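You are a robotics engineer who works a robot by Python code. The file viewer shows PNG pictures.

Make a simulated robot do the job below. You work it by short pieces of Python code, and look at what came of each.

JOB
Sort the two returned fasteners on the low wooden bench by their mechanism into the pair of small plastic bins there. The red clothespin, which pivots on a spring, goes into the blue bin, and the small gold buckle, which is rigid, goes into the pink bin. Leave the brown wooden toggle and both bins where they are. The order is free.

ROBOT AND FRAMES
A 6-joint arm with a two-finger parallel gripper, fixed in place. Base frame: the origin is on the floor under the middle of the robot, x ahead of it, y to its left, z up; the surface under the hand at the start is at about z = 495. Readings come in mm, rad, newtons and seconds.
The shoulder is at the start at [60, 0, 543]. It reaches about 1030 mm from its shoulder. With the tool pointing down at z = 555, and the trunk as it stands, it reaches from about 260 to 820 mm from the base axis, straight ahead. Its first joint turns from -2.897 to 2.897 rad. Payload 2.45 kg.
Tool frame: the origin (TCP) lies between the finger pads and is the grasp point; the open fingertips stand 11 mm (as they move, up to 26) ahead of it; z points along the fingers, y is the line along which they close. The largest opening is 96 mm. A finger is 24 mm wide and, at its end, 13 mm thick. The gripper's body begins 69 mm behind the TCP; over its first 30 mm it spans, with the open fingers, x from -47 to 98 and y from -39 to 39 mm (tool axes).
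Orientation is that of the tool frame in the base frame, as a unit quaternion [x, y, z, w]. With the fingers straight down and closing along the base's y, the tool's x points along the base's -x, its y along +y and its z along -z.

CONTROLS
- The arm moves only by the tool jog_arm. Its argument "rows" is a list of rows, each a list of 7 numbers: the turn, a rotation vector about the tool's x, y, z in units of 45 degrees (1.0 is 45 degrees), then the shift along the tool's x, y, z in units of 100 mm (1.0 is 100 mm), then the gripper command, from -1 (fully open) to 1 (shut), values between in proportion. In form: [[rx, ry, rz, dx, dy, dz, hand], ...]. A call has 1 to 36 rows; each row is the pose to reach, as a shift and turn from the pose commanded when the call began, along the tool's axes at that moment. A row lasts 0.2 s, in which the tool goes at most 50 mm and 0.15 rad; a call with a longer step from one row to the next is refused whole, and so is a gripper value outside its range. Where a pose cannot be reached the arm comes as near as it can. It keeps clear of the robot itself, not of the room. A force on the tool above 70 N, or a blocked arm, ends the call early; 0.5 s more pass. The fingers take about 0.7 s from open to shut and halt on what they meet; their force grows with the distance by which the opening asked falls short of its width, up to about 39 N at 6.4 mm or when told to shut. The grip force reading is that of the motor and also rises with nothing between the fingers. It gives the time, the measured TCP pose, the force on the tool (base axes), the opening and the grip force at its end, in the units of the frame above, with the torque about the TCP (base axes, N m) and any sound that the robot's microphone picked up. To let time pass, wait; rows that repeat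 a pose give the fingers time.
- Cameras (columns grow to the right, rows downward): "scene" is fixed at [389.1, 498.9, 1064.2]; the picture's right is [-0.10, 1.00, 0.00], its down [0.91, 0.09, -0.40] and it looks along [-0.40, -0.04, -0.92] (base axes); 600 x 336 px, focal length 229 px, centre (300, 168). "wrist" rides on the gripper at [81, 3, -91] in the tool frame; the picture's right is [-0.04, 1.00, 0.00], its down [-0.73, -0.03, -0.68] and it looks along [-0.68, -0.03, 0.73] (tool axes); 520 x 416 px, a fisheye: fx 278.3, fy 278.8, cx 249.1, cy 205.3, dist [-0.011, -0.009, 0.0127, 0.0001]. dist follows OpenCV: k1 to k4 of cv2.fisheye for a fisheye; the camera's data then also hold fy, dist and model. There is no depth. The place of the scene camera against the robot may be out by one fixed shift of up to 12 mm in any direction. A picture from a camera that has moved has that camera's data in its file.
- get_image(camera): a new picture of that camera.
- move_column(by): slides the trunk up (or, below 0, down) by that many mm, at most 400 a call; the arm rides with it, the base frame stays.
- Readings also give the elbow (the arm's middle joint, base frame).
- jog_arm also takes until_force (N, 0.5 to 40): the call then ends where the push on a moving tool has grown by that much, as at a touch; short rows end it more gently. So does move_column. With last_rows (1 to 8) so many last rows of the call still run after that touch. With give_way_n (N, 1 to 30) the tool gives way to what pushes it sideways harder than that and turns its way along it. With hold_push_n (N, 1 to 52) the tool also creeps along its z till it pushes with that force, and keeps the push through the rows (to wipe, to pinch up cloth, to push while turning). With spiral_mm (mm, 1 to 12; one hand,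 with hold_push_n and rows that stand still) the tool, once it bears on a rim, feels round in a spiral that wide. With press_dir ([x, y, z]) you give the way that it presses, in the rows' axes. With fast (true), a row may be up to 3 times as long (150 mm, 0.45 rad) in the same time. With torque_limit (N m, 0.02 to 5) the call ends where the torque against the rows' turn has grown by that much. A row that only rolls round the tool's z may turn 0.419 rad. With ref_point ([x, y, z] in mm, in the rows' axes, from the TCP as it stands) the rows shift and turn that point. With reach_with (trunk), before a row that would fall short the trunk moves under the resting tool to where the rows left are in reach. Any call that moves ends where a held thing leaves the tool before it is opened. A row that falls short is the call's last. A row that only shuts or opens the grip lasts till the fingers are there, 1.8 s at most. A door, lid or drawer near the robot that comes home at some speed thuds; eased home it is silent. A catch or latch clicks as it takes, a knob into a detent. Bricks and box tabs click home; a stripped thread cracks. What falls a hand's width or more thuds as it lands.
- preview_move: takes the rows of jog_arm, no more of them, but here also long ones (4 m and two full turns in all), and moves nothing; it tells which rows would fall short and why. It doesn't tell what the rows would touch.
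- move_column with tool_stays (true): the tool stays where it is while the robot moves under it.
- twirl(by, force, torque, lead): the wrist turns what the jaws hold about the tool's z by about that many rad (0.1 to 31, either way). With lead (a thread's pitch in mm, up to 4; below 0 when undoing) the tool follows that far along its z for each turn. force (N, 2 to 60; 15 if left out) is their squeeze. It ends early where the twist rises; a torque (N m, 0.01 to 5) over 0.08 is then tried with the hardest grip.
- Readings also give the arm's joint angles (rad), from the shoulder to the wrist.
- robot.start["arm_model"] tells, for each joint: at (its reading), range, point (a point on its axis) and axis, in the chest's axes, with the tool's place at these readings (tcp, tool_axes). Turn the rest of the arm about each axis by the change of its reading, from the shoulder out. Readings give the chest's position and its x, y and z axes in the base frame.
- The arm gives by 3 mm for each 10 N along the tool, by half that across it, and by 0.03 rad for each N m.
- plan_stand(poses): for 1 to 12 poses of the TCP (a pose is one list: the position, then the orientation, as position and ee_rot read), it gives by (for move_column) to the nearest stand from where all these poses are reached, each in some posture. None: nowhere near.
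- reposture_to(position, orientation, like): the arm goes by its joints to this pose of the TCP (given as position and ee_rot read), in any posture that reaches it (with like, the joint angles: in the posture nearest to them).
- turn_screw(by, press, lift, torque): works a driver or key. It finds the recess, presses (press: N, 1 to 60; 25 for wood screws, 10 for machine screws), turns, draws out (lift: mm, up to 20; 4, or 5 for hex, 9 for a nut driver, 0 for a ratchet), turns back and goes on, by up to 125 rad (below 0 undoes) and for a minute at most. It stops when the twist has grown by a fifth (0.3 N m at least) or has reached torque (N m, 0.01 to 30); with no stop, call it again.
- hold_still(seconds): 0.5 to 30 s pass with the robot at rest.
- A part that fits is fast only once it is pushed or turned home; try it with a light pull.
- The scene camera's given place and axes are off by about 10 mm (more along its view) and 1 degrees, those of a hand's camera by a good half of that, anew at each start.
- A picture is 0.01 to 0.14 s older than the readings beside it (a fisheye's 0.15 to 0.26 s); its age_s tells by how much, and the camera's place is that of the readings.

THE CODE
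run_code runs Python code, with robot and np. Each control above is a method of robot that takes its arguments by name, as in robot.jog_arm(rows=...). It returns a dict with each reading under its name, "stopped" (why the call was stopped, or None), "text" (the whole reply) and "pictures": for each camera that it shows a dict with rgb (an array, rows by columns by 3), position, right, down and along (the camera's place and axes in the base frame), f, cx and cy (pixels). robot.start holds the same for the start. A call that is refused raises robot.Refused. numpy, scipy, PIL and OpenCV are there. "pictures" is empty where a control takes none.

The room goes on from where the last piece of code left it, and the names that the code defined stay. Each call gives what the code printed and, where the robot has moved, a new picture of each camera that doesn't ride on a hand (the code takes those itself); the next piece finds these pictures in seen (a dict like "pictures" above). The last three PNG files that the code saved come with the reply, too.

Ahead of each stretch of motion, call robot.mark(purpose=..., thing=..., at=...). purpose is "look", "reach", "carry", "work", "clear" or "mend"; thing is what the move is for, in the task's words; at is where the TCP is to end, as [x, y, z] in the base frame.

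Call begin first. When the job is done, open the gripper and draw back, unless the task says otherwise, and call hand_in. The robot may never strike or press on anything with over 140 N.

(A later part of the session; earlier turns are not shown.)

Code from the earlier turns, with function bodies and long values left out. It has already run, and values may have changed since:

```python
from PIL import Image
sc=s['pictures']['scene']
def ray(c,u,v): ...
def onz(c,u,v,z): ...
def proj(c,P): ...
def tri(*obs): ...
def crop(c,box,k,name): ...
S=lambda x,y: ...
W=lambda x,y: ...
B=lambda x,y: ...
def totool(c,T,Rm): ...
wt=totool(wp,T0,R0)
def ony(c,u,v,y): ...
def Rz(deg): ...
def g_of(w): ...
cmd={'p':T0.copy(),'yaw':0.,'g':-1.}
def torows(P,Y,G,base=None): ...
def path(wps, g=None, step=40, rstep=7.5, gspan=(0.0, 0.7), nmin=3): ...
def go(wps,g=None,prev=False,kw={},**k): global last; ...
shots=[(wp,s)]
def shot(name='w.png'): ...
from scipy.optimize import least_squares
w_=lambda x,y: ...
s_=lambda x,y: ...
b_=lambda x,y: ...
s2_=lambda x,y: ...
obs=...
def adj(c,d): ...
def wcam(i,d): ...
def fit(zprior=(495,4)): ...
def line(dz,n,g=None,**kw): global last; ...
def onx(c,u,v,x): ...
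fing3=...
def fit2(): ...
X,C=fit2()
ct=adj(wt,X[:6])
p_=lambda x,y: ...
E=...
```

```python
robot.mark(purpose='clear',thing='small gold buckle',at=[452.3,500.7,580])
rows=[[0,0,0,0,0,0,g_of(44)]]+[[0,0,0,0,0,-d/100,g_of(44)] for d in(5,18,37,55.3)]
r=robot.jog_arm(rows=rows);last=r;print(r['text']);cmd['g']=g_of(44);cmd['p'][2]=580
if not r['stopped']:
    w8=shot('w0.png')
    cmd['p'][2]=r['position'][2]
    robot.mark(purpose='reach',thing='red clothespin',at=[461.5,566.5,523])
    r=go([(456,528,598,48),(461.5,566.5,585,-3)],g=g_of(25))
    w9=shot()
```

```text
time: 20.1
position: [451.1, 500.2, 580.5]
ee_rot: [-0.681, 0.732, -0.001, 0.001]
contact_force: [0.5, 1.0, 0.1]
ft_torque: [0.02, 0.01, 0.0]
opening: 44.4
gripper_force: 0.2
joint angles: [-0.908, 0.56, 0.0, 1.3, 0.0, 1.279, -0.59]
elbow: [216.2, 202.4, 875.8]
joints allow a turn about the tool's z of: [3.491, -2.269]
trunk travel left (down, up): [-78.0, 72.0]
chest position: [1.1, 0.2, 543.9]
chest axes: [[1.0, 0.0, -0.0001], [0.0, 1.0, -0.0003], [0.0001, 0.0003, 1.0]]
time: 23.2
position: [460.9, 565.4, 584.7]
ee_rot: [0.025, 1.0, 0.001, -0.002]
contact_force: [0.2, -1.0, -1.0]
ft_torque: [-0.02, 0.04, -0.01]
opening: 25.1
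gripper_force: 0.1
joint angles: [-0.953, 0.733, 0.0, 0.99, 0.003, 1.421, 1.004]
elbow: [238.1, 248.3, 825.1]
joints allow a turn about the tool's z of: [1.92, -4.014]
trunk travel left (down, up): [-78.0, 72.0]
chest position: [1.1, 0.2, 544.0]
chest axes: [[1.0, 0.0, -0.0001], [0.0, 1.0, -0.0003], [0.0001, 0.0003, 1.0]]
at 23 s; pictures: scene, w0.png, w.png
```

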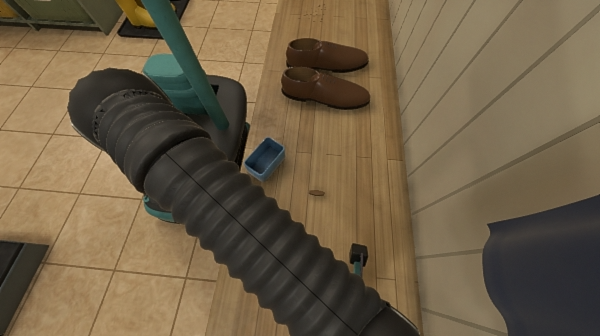

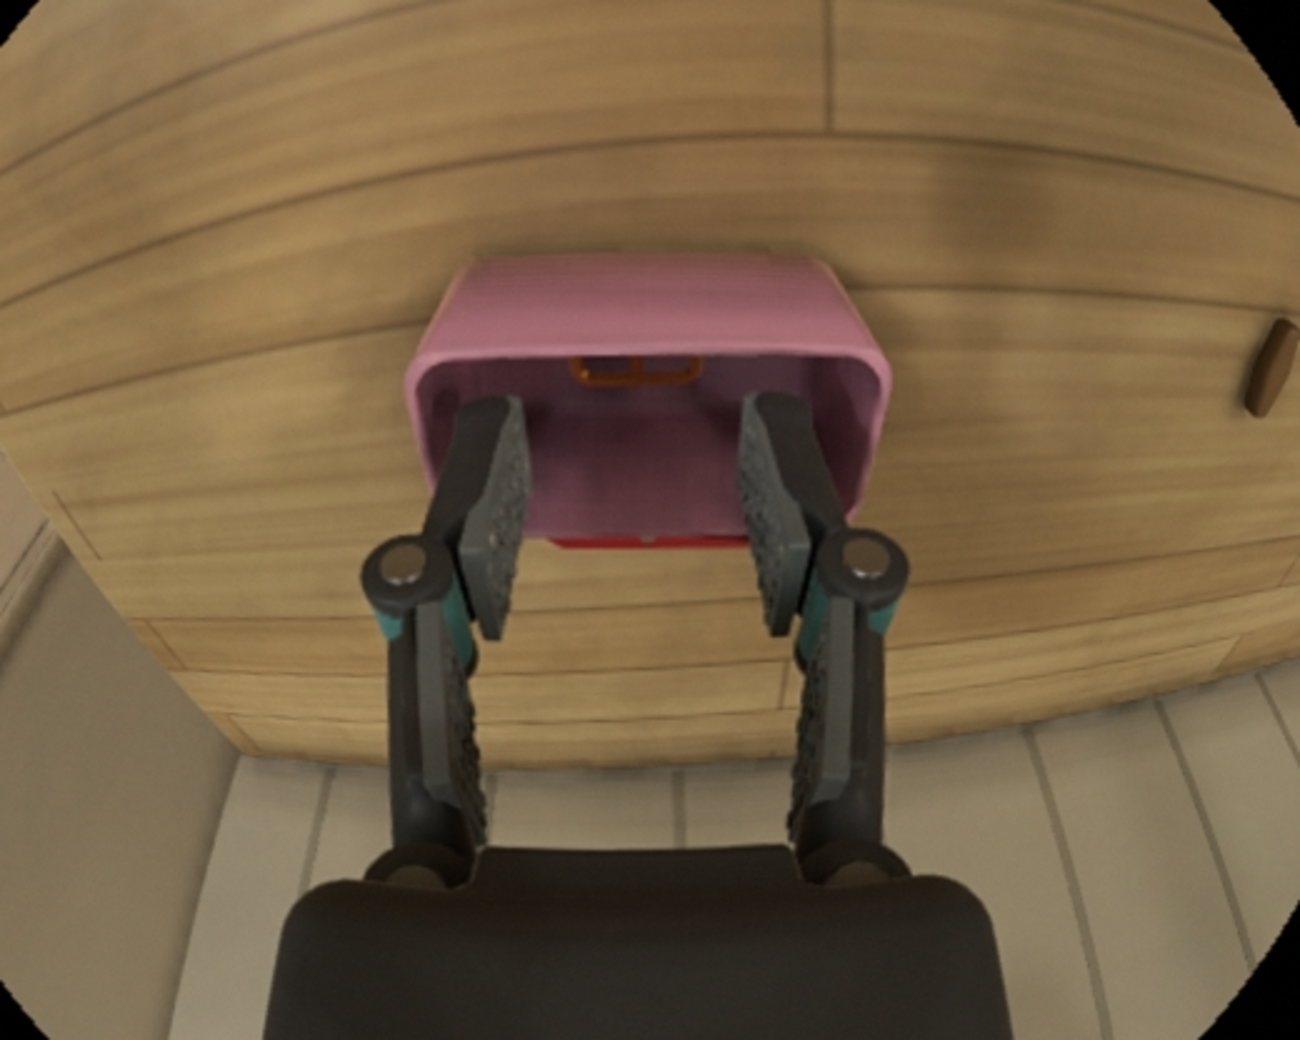

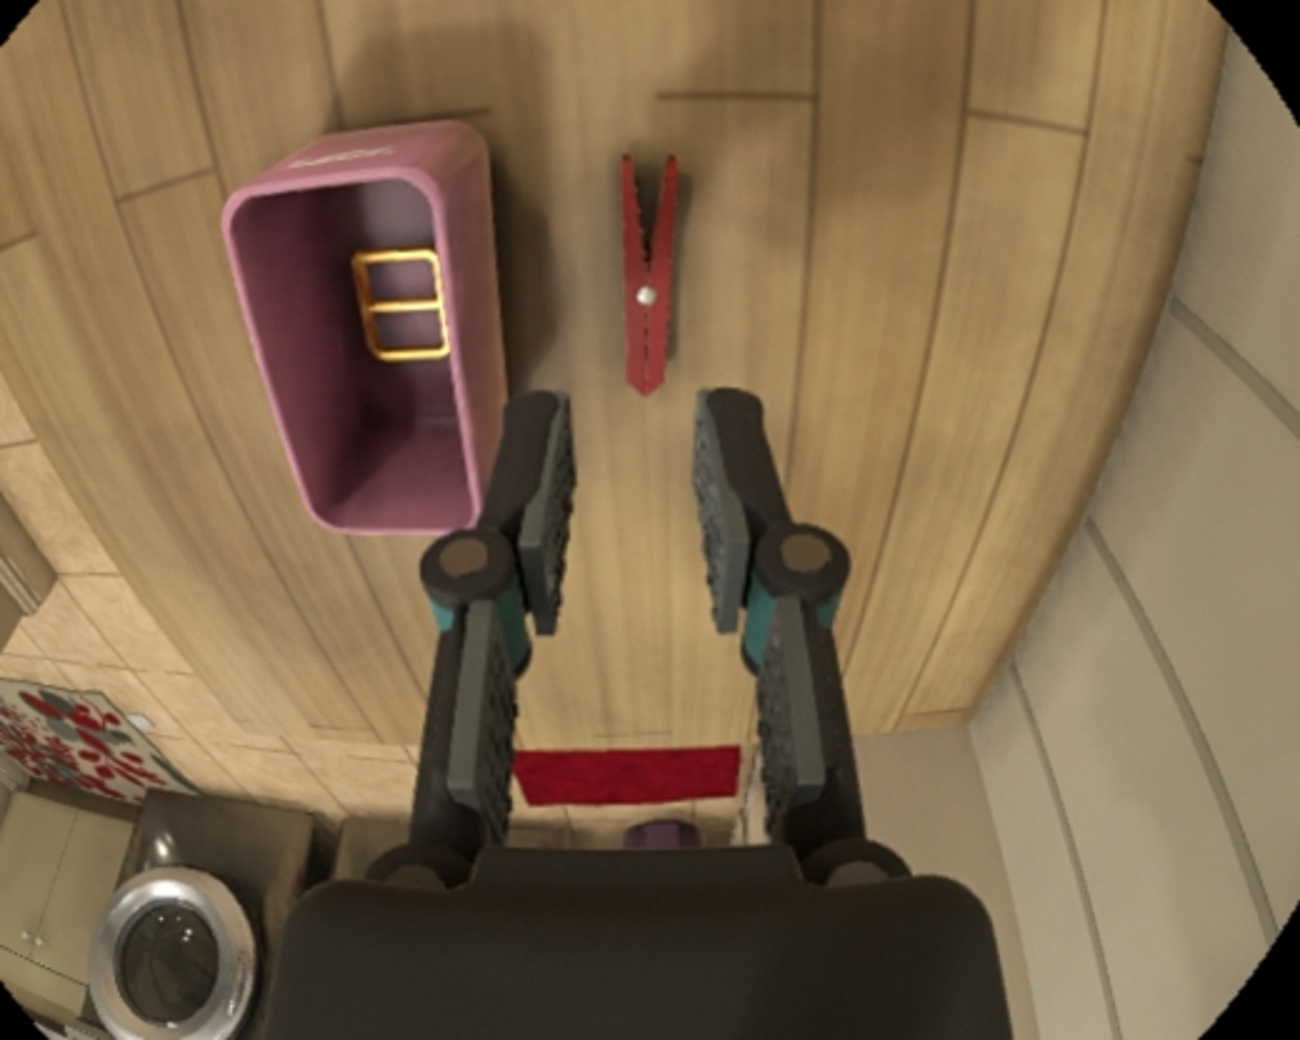

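```python
c9=wcam(9,X[:6])
for n,p in dict(nose=(646,396),spring=(646,295),tL=(626,160),tR=(672,161),L=(625,295),R=(670,295),L2=(627,375),R2=(665,375)).items():print(n,onz(c9,*w_(*p),504).round(1))
print('seamA',onz(c9,*w_(815,97),494.6).round(1),'rim',[onz(c9,*w_(*p),545).round(1) for p in[(443,210),(480,505)]])
print(tri((c9,*w_(646,295)),(C[6],*w_(617,476))))
print('knuckle',[onx(ct,*w_(*p),13).round(1) for p in[(421,568),(850,562)]])
```

```text
nose [485.7 568.5 504. ]
spring [452.9 570.5 504. ]
tL [414.6 568.1 504. ]
tR [415.6 579.4 504. ]
L [452.5 564.9 504. ]
R [453.3 577.  504. ]
L2 [478.1 563.5 504. ]
R2 [478.8 574.4 504. ]
seamA [400.5 617.5 494.6] rim [array([410.7, 532.3, 545. ]), array([488.8, 524.4, 545. ])]
(array([456. , 570.7, 498.3]), [0.5, 0.5])
knuckle [array([ 13. , -33. , -23.1]), array([ 13. ,  33.3, -23.3])]
at 23 s; pictures: none, as the robot has not moved
```

```python
robot.mark(purpose='reach',thing='red clothespin',at=[462,570.4,523.5])
r=go([(462,570.6,566,-4.5),(462,570.6,523.3,-4.5)],step=18)
w10=shot()
```

```text
time: 24.8
position: [460.7, 569.9, 522.2]
ee_rot: [0.039, 0.999, -0.002, -0.003]
contact_force: [-0.4, -0.6, -0.3]
ft_torque: [-0.02, 0.0, -0.02]
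opening: 25.1
gripper_force: 0.1
joint angles: [-0.956, 0.77, 0.0, 1.086, 0.003, 1.292, 1.035]
elbow: [240.3, 259.9, 814.7]
joints allow a turn about the tool's z of: [1.92, -4.014]
trunk travel left (down, up): [-78.0, 72.0]
chest position: [1.1, 0.2, 543.9]
chest axes: [[1.0, 0.0, -0.0001], [0.0, 1.0, -0.0004], [0.0001, 0.0004, 1.0]]
at 25 s; pictures: scene, w.png
```

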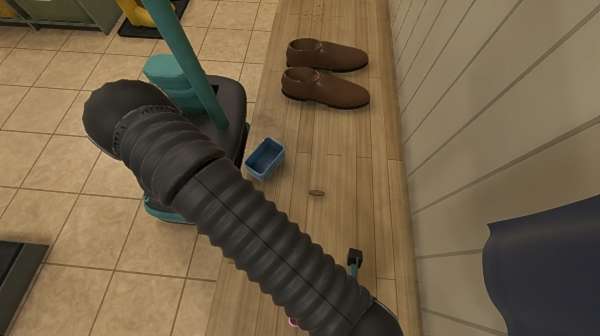

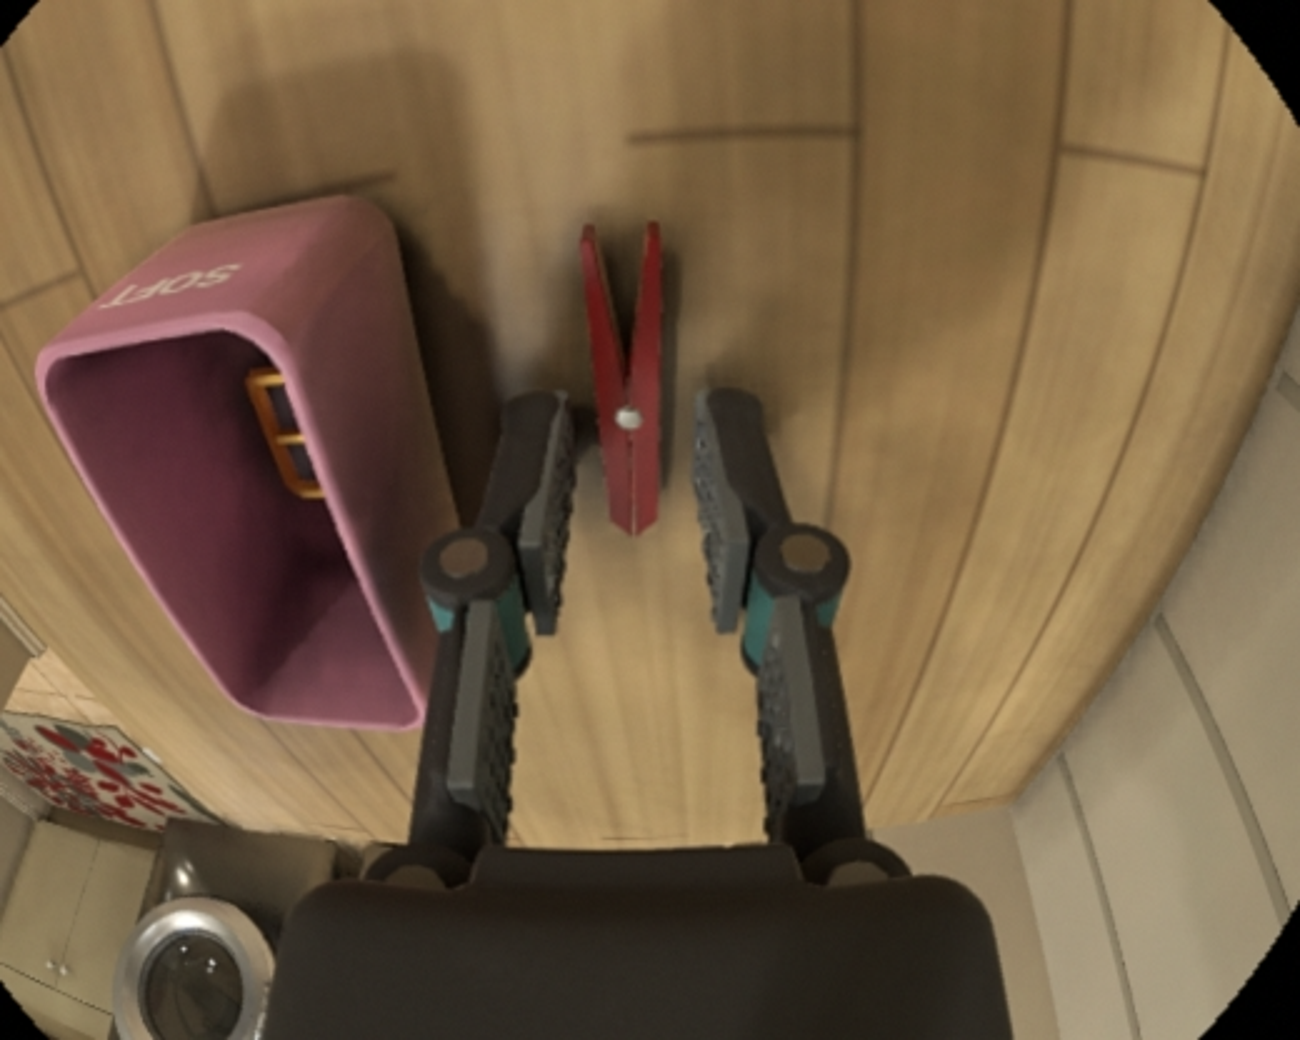

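```python
r=robot.jog_arm(rows=[[0,0,0,0,0,0,g_of(7)]]);last=r;cmd['g']=g_of(7)
print(r['text'])
w11=shot()
```

```text
time: 25.7
position: [461.6, 569.7, 522.6]
ee_rot: [0.04, 0.999, -0.001, 0.001]
contact_force: [-0.2, 0.2, 1.1]
mean force: [0.02, 0.2, 0.55]
ft_torque: [0.01, -0.01, -0.01]
opening: 13.2
gripper_force: 29.3
joint angles: [-0.958, 0.766, 0.0, 1.091, -0.002, 1.285, 1.037]
elbow: [243.2, 259.4, 813.3]
joints allow a turn about the tool's z of: [1.92, -4.014]
trunk travel left (down, up): [-78.0, 72.0]
chest position: [1.1, 0.2, 544.0]
chest axes: [[1.0, 0.0, 0.0], [0.0, 1.0, -0.0003], [0.0, 0.0003, 1.0]]
at 26 s; pictures: scene, w.png
```

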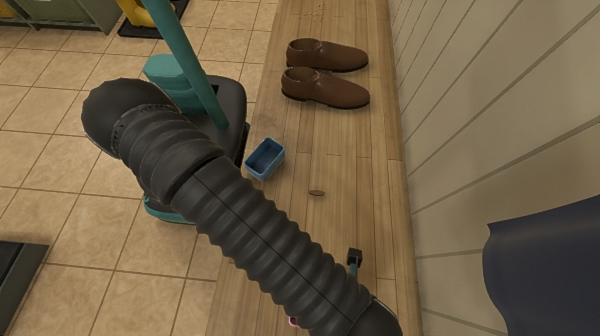

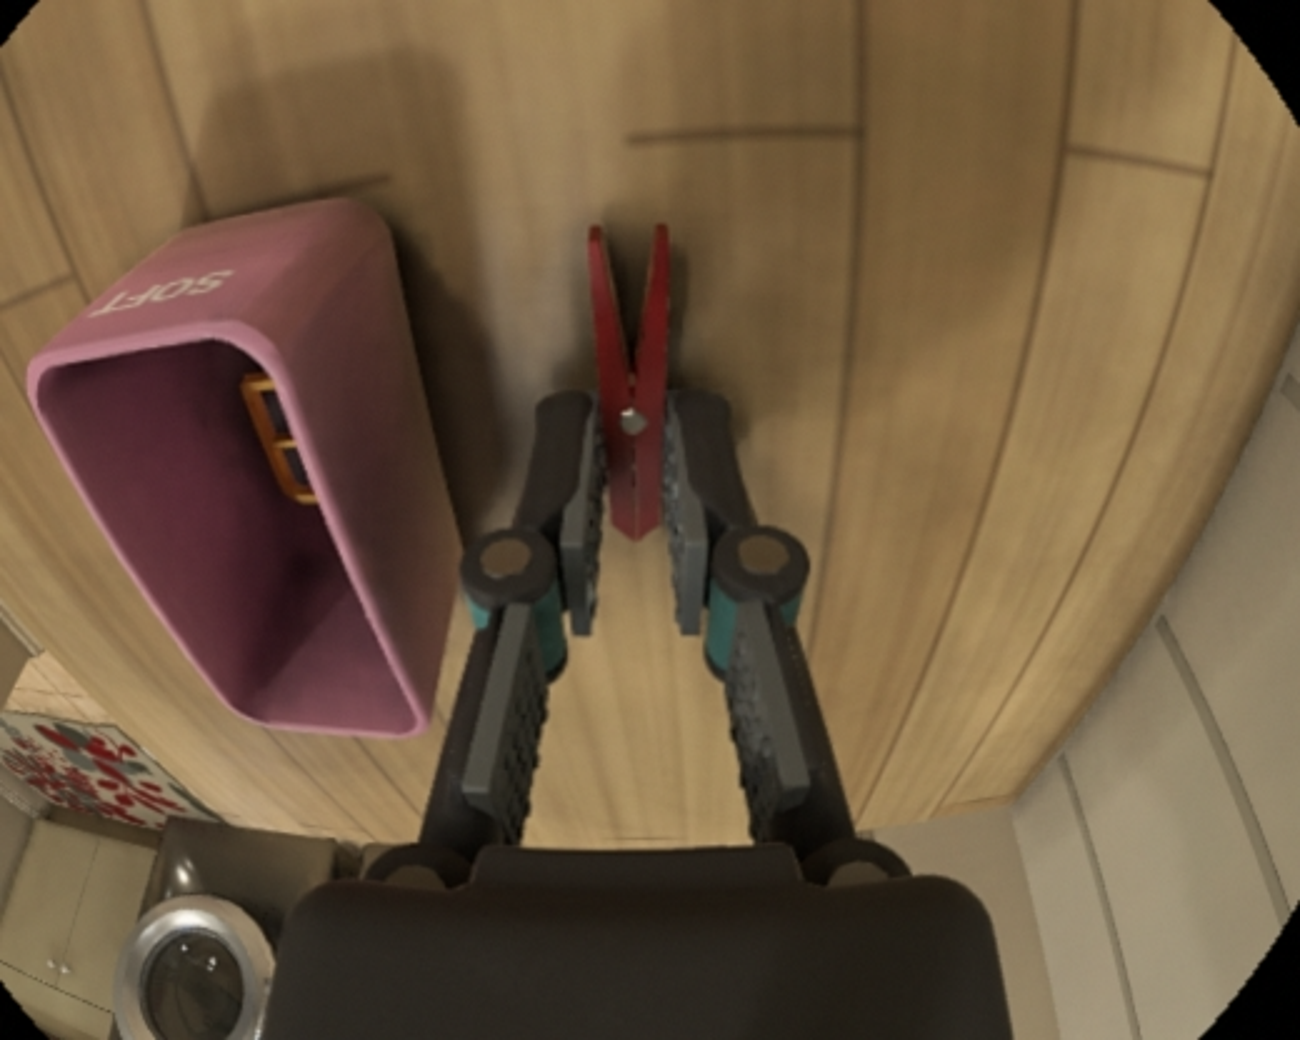

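```python
wps=[(458,570.5,570,-4.5),(390,548,602,-9),(215,405,612,-26),(152.5,367,592,-30.4)]
pv=go(wps,prev=True)['text'];print(pv)
if 'every row' in pv:
    robot.mark(purpose='carry',thing='red clothespin',at=[152.5,367,532])
    r=go(wps)
    w12=shot()
```

```text
every row is in reach
time: 28.8
position: [151.4, 366.3, 591.4]
ee_rot: [0.262, 0.965, -0.002, 0.001]
contact_force: [0.1, -0.4, 0.0]
ft_torque: [0.01, 0.0, 0.01]
opening: 13.2
gripper_force: 29.8
joint angles: [-1.326, -0.045, 0.0, 2.114, 0.0, 1.075, 1.855]
elbow: [64.0, 21.5, 957.5]
joints allow a turn about the tool's z of: [1.047, -4.712]
trunk travel left (down, up): [-78.0, 72.0]
chest position: [1.1, 0.1, 543.9]
chest axes: [[1.0, 0.0, 0.0], [0.0, 1.0, -0.0002], [0.0, 0.0002, 1.0]]
at 29 s; pictures: scene, w.png
```

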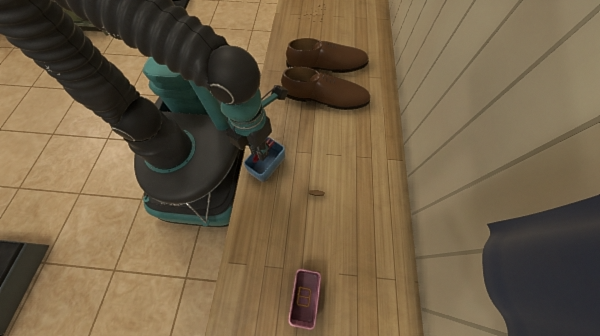

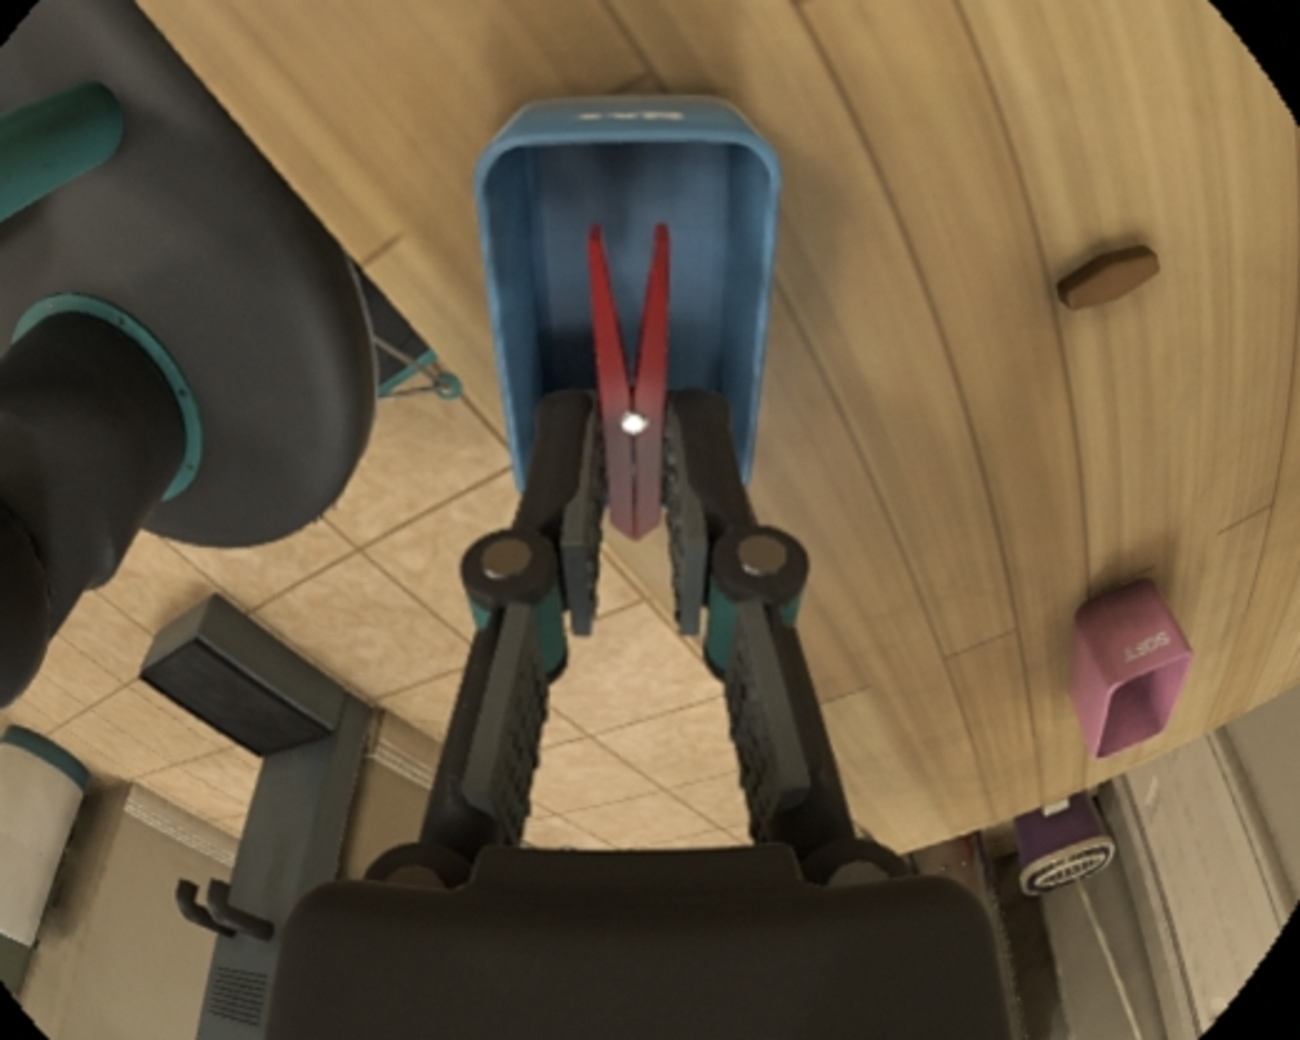

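```python
zt=last['position'][2]
for z in(541,545):
  print(z,[onz(ct,*w_(*p),zt-z).round(1) for p in[(486,200),(769,195),(505,370),(755,370),(520,470),(743,470),(628,143)]])
print('pin',[onz(ct,*w_(*p),19).round(1) for p in[(595,235),(663,233),(636,540)]])
print('finger',[onx(ct,*w_(*p),x).round(1) for p,x in[((461,570),12),((809,566),12),((506,558),13),((763,555),13),((512,527),9),((756,523),9),((536,410),9),((729,408),9),((532,450),9)]])
c12=wcam(12,X[:6])
print(tri((c12,*w_(492,153)),(C['s'],*s2_(330,123))),tri((c12,*w_(763,149)),(C['s'],*s2_(491,222))))
print('base edge',onz(ct,*w_(628,95),zt-495).round(1))
crop(w12,(175,25,335,245),5,'w1.png')
a=Image.fromarray(sc['rgb']).crop((270,255,350,336)).resize((640,648),Image.BICUBIC);b=Image.fromarray(seen['scene']['rgb']).crop((270,255,350,336)).resize((640,648),Image.BICUBIC)
Image.fromarray(np.hstack([a,b])).save('s2.png')
```

```text
541 [array([ 47. , -30.2,  50.4]), array([46.6, 29.8, 50.4]), array([  3.6, -31. ,  50.4]), array([ 2.2, 29.7, 50.4]), array([-27.9, -31.1,  50.4]), array([-29.3,  29.1,  50.4]), array([57.9,  0.2, 50.4])]
545 [array([ 48.1, -29.4,  46.4]), array([47.8, 29. , 46.4]), array([  6. , -30.1,  46.4]), array([ 4.6, 28.9, 46.4]), array([-24.6, -30.2,  46.4]), array([-26. ,  28.3,  46.4]), array([58.8,  0.3, 46.4])]
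pin [array([48.7, -5.6, 19. ]), array([48.8,  5.9, 19. ]), array([-23.7,   0. ,  19. ])]
finger [array([ 12. , -26.8, -22.6]), array([ 12. ,  26.9, -23. ]), array([ 13. , -19.6, -21.1]), array([ 13. ,  19.8, -21.3]), array([  9. , -20.6, -10.1]), array([  9. ,  20.6, -10.1]), array([  9. , -20. ,  24.6]), array([ 9. , 19.8, 24. ]), array([  9. , -19.4,  11.1])]
(array([ 88.5, 371.5, 541.9]), [1.0, 1.0]) (array([116.1, 418.4, 545.4]), [1.2, 1.2])
base edge [61.6  0.3 96.4]
at 29 s; pictures: w1.png, s2.png
```

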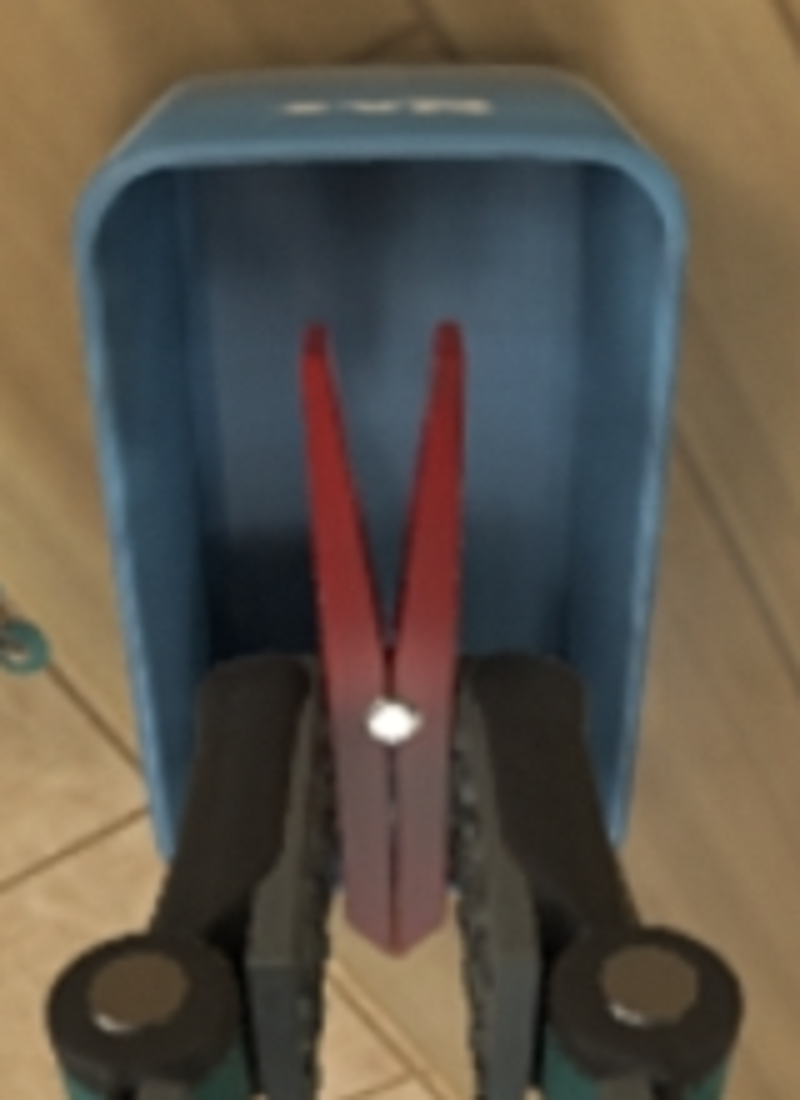

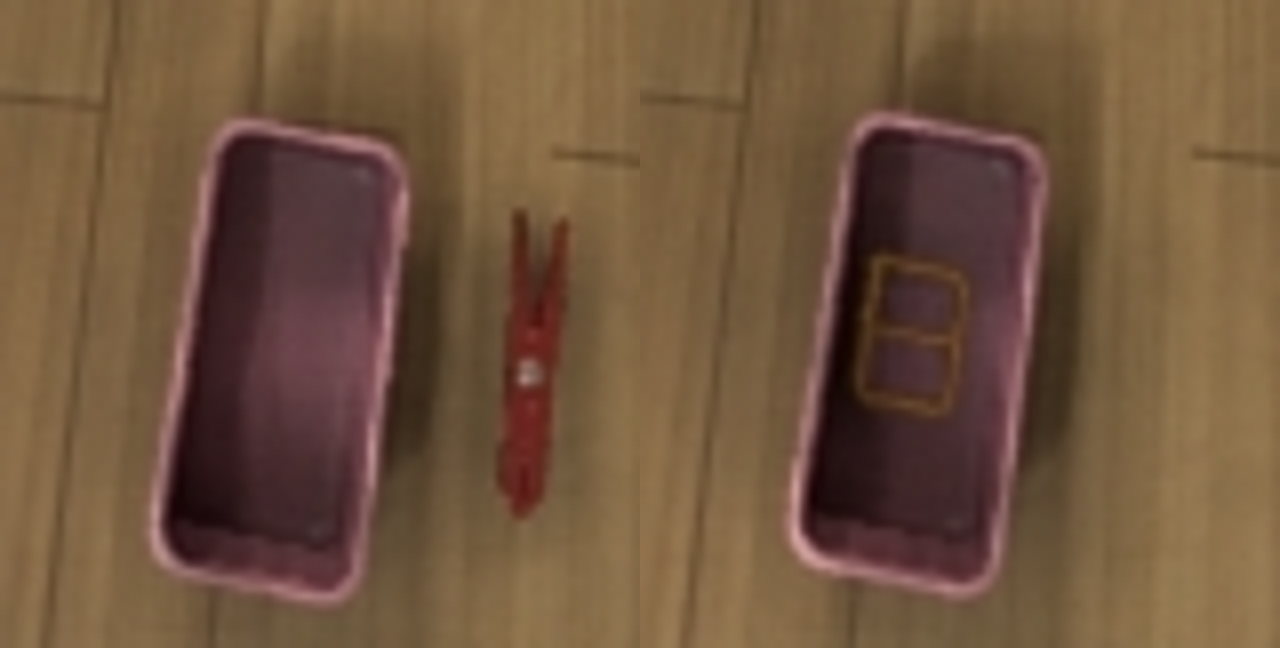

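```python
robot.mark(purpose='carry',thing='red clothespin',at=[153.2,365.7,527])
r=go([(153.2,365.7,575,-31),(153.2,365.7,536,-31)],step=18)
r=line(-9,5,until_force=3.5)
w13=shot()
```

```text
time: 30.1
position: [153.3, 365.4, 535.2]
ee_rot: [0.265, 0.964, -0.001, 0.0]
contact_force: [0.3, -0.4, -0.4]
ft_torque: [0.02, 0.01, -0.02]
opening: 13.2
gripper_force: 29.1
joint angles: [-1.323, 0.019, 0.0, 2.203, 0.0, 0.92, 1.861]
elbow: [70.6, 41.7, 956.2]
joints allow a turn about the tool's z of: [1.047, -4.887]
trunk travel left (down, up): [-78.0, 72.0]
chest position: [1.1, 0.2, 544.0]
chest axes: [[1.0, 0.0, 0.0], [0.0, 1.0, -0.0003], [0.0, 0.0003, 1.0]]
None
time: 31.5
position: [153.1, 365.8, 526.7]
ee_rot: [0.265, 0.964, -0.001, 0.0]
contact_force: [-0.1, -0.3, 1.4]
ft_torque: [-0.01, -0.05, 0.0]
opening: 13.2
gripper_force: 29.2
joint angles: [-1.323, 0.03, 0.0, 2.217, 0.0, 0.897, 1.861]
elbow: [74.8, 52.0, 958.0]
joints allow a turn about the tool's z of: [1.047, -4.887]
trunk travel left (down, up): [-78.0, 72.0]
chest position: [1.1, 0.1, 544.0]
chest axes: [[1.0, 0.0, 0.0], [0.0, 1.0, -0.0002], [0.0, 0.0002, 1.0]]
at 32 s; pictures: scene, w.png
```

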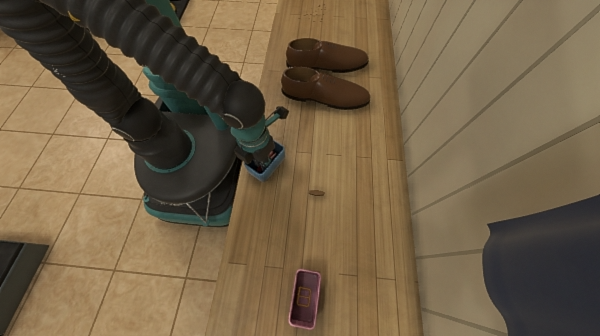

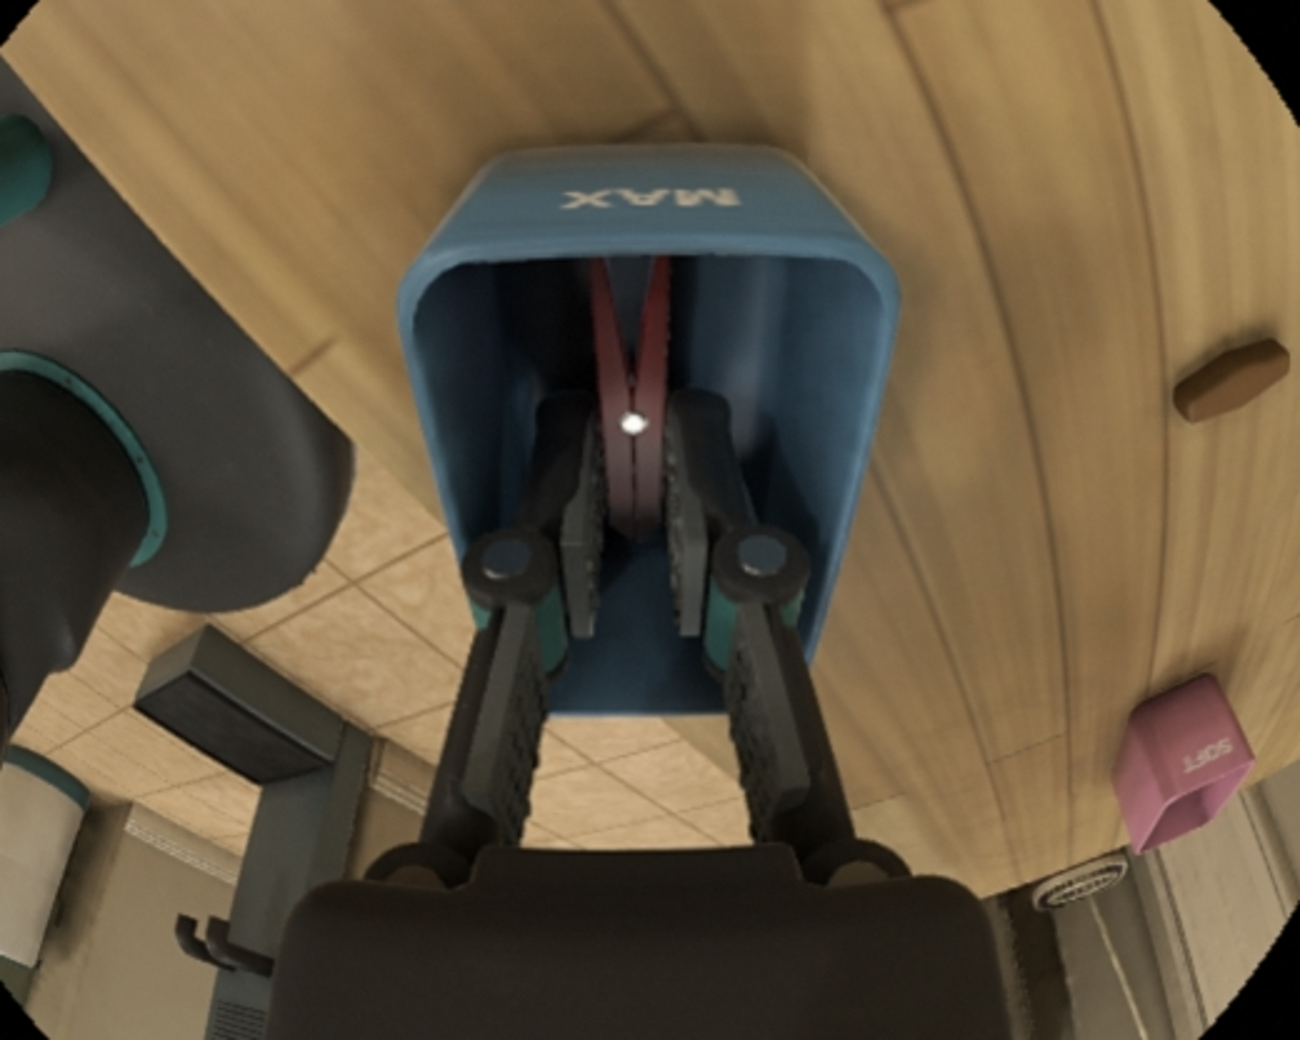

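```python
robot.mark(purpose='clear',thing='red clothespin',at=[190,440,730])
rows=[[0,0,0,0,0.015,0,g_of(18.5)]]*3+[[0,0,0,0,0.015,-d/100,g_of(18.5)] for d in(4,14,32,56)]
r=robot.jog_arm(rows=rows);last=r;print(r['text'])
cmd['p']=cmd['p']+Rz(-31).apply([0,1.5,-56]);cmd['g']=g_of(18.5)
w14=shot()
```

```text
time: 33.3
position: [152.0, 366.2, 581.6]
ee_rot: [0.268, 0.963, -0.001, 0.0]
contact_force: [-0.2, 0.1, 0.7]
ft_torque: [-0.02, 0.03, -0.03]
opening: 18.1
gripper_force: 0.1
joint angles: [-1.323, -0.037, 0.0, 2.129, 0.0, 1.051, 1.866]
elbow: [67.7, 25.0, 957.0]
joints allow a turn about the tool's z of: [1.047, -4.887]
trunk travel left (down, up): [-78.0, 72.0]
chest position: [1.1, 0.2, 543.9]
chest axes: [[1.0, 0.0, 0.0], [0.0, 1.0, -0.0002], [0.0, 0.0002, 1.0]]
at 33 s; pictures: scene, w.png
```

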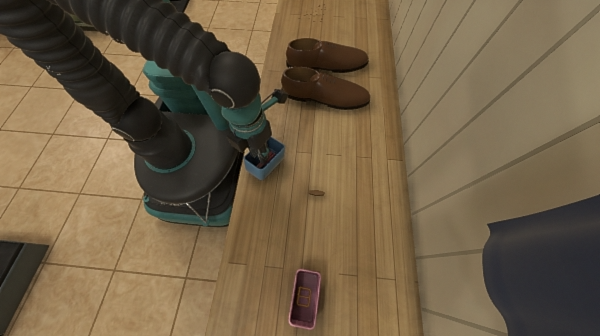

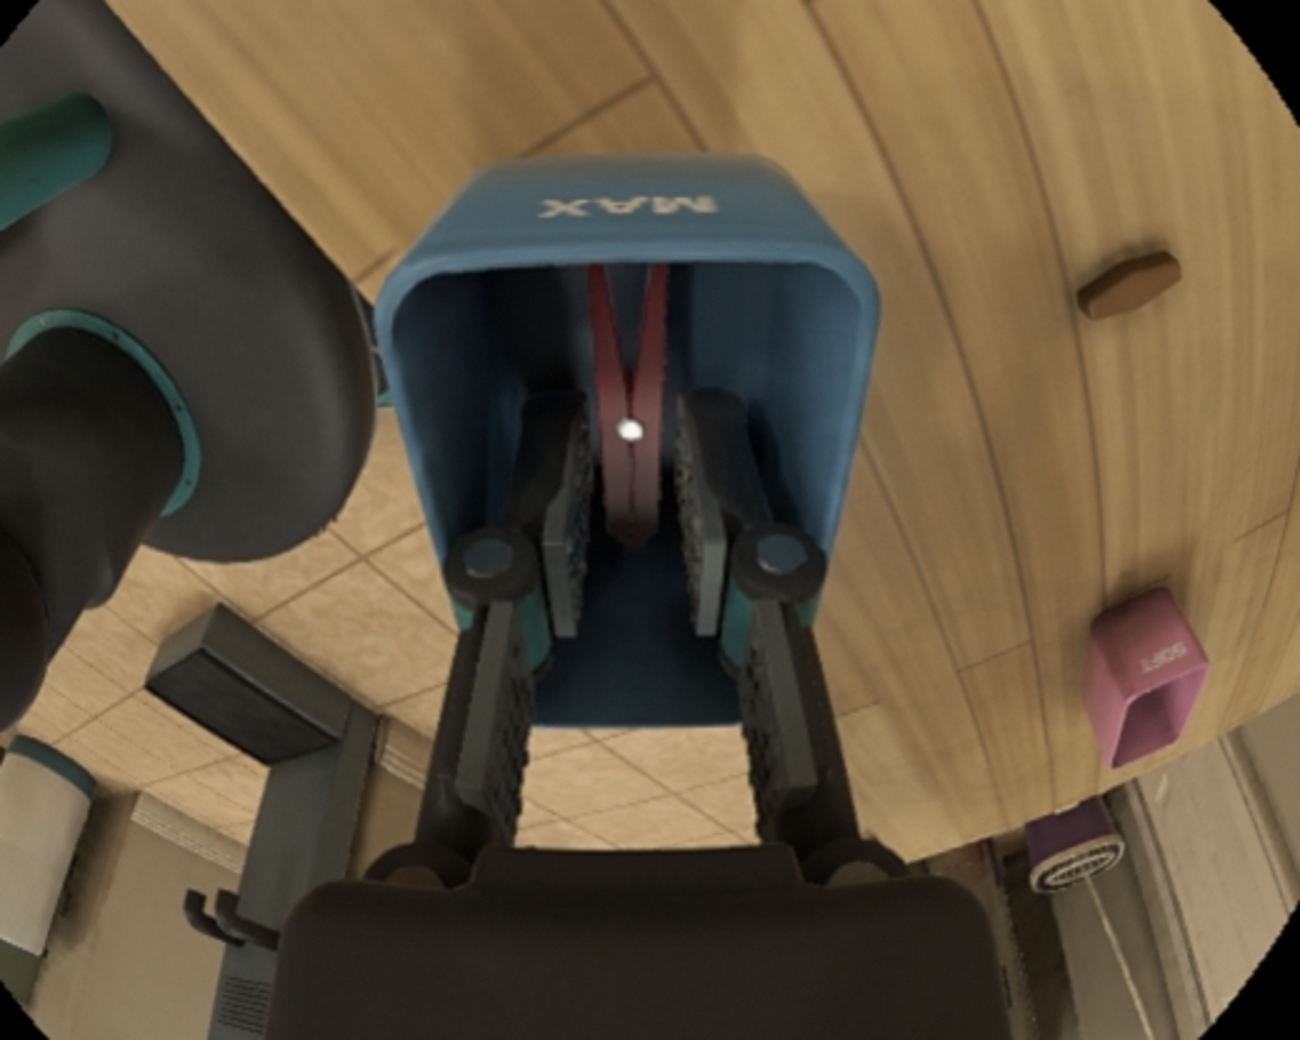

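```python
robot.mark(purpose='mend',thing='blue bin',at=[153.5,366.5,526])
rows=[[0,0,0,0,0,d/100,g_of(18.5)] for d in(3,9,18,28,37,43,46)]
r=robot.jog_arm(rows=rows);last=r;print(r['text']);cmd['p'][2]-=46
r=line(-13,8,until_force=3)
w15=shot()
```

```text
time: 35.2
position: [152.9, 366.9, 535.1]
ee_rot: [0.268, 0.963, -0.002, 0.0]
contact_force: [-0.2, 1.0, 0.4]
ft_torque: [0.01, -0.02, 0.03]
opening: 18.1
gripper_force: 0.2
joint angles: [-1.321, 0.019, 0.0, 2.201, -0.002, 0.923, 1.864]
elbow: [73.5, 48.7, 956.7]
joints allow a turn about the tool's z of: [1.047, -4.887]
trunk travel left (down, up): [-78.0, 72.0]
chest position: [1.1, 0.2, 543.9]
chest axes: [[1.0, 0.0, 0.0], [0.0, 1.0, -0.0003], [0.0, 0.0003, 1.0]]
stopped in row 8: the force on the tool changed by as much as was asked; the commanded pose now lies on the row's line, as far along as the tool got
time: 37.5
position: [153.6, 366.7, 524.4]
ee_rot: [0.267, 0.964, -0.001, 0.0]
contact_force: [0.0, 0.0, 1.6]
ft_torque: [0.01, 0.03, 0.01]
opening: 17.6
gripper_force: 0.1
joint angles: [-1.323, 0.035, 0.0, 2.215, 0.0, 0.892, 1.864]
elbow: [73.4, 54.7, 955.1]
joints allow a turn about the tool's z of: [1.047, -4.887]
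trunk travel left (down, up): [-78.0, 72.0]
chest position: [1.1, 0.1, 543.9]
chest axes: [[1.0, 0.0, 0.0], [0.0, 1.0, -0.0002], [0.0, 0.0002, 1.0]]
stopped in row 8: the force on the tool changed by as much as was asked; the commanded pose now lies on the row's line, as far along as the tool got
at 38 s; pictures: scene, w.png
```

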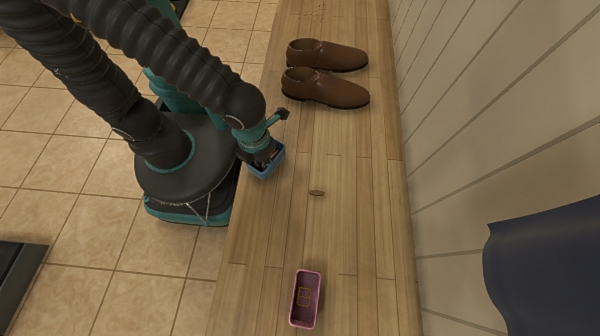

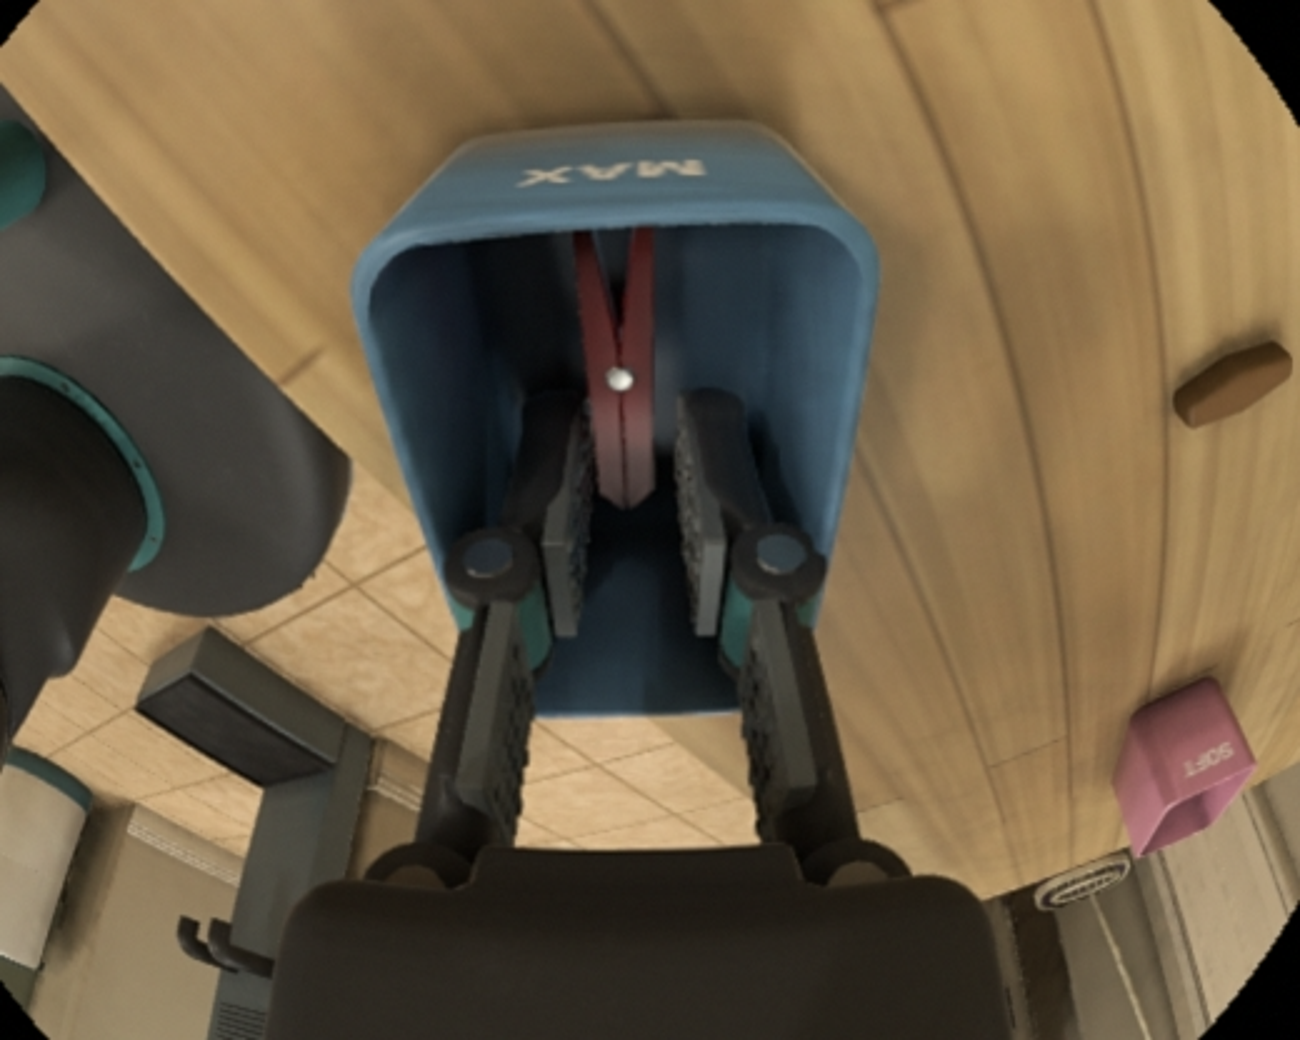

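```python
robot.mark(purpose='clear',thing='blue bin and red clothespin',at=[153.6,366.7,545])
g=g_of(14.6)
r=robot.jog_arm(rows=[[0,0,0,0,0,0,g]]);last=r;print(r['text']);cmd['g']=g
shot('w0.png')
if r['opening']<16 and r['gripper_force']<1.5:
    r=robot.jog_arm(rows=[[0,0,0,0,0,-d/100,g] for d in(2,6,12,17,20)]);last=r;print(r['text']);cmd['p'][2]+=20
    shot()
```

```text
time: 38.3
position: [153.6, 366.8, 524.5]
ee_rot: [0.267, 0.964, -0.001, 0.0]
contact_force: [0.3, -0.2, 0.3]
mean force: [0.22, -0.03, 1.24]
ft_torque: [-0.04, 0.0, -0.01]
opening: 13.2
gripper_force: 0.8
joint angles: [-1.323, 0.035, 0.0, 2.215, 0.0, 0.892, 1.864]
elbow: [73.4, 54.7, 955.1]
joints allow a turn about the tool's z of: [1.047, -4.887]
trunk travel left (down, up): [-78.0, 72.0]
chest position: [1.1, 0.1, 544.0]
chest axes: [[1.0, 0.0, 0.0], [0.0, 1.0, -0.0002], [0.0, 0.0002, 1.0]]
time: 39.6
position: [153.6, 366.3, 545.2]
ee_rot: [0.268, 0.963, -0.001, 0.001]
contact_force: [0.4, 0.2, -0.2]
ft_torque: [0.0, -0.02, -0.01]
opening: 13.2
gripper_force: 1.0
joint angles: [-1.321, 0.007, 0.0, 2.187, -0.002, 0.948, 1.864]
elbow: [71.9, 41.0, 962.6]
joints allow a turn about the tool's z of: [1.047, -4.887]
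trunk travel left (down, up): [-78.0, 72.0]
chest position: [1.1, 0.2, 543.9]
chest axes: [[1.0, 0.0, 0.0], [0.0, 1.0, -0.0002], [0.0, 0.0002, 1.0]]
at 40 s; pictures: scene, w0.png, w.png
```

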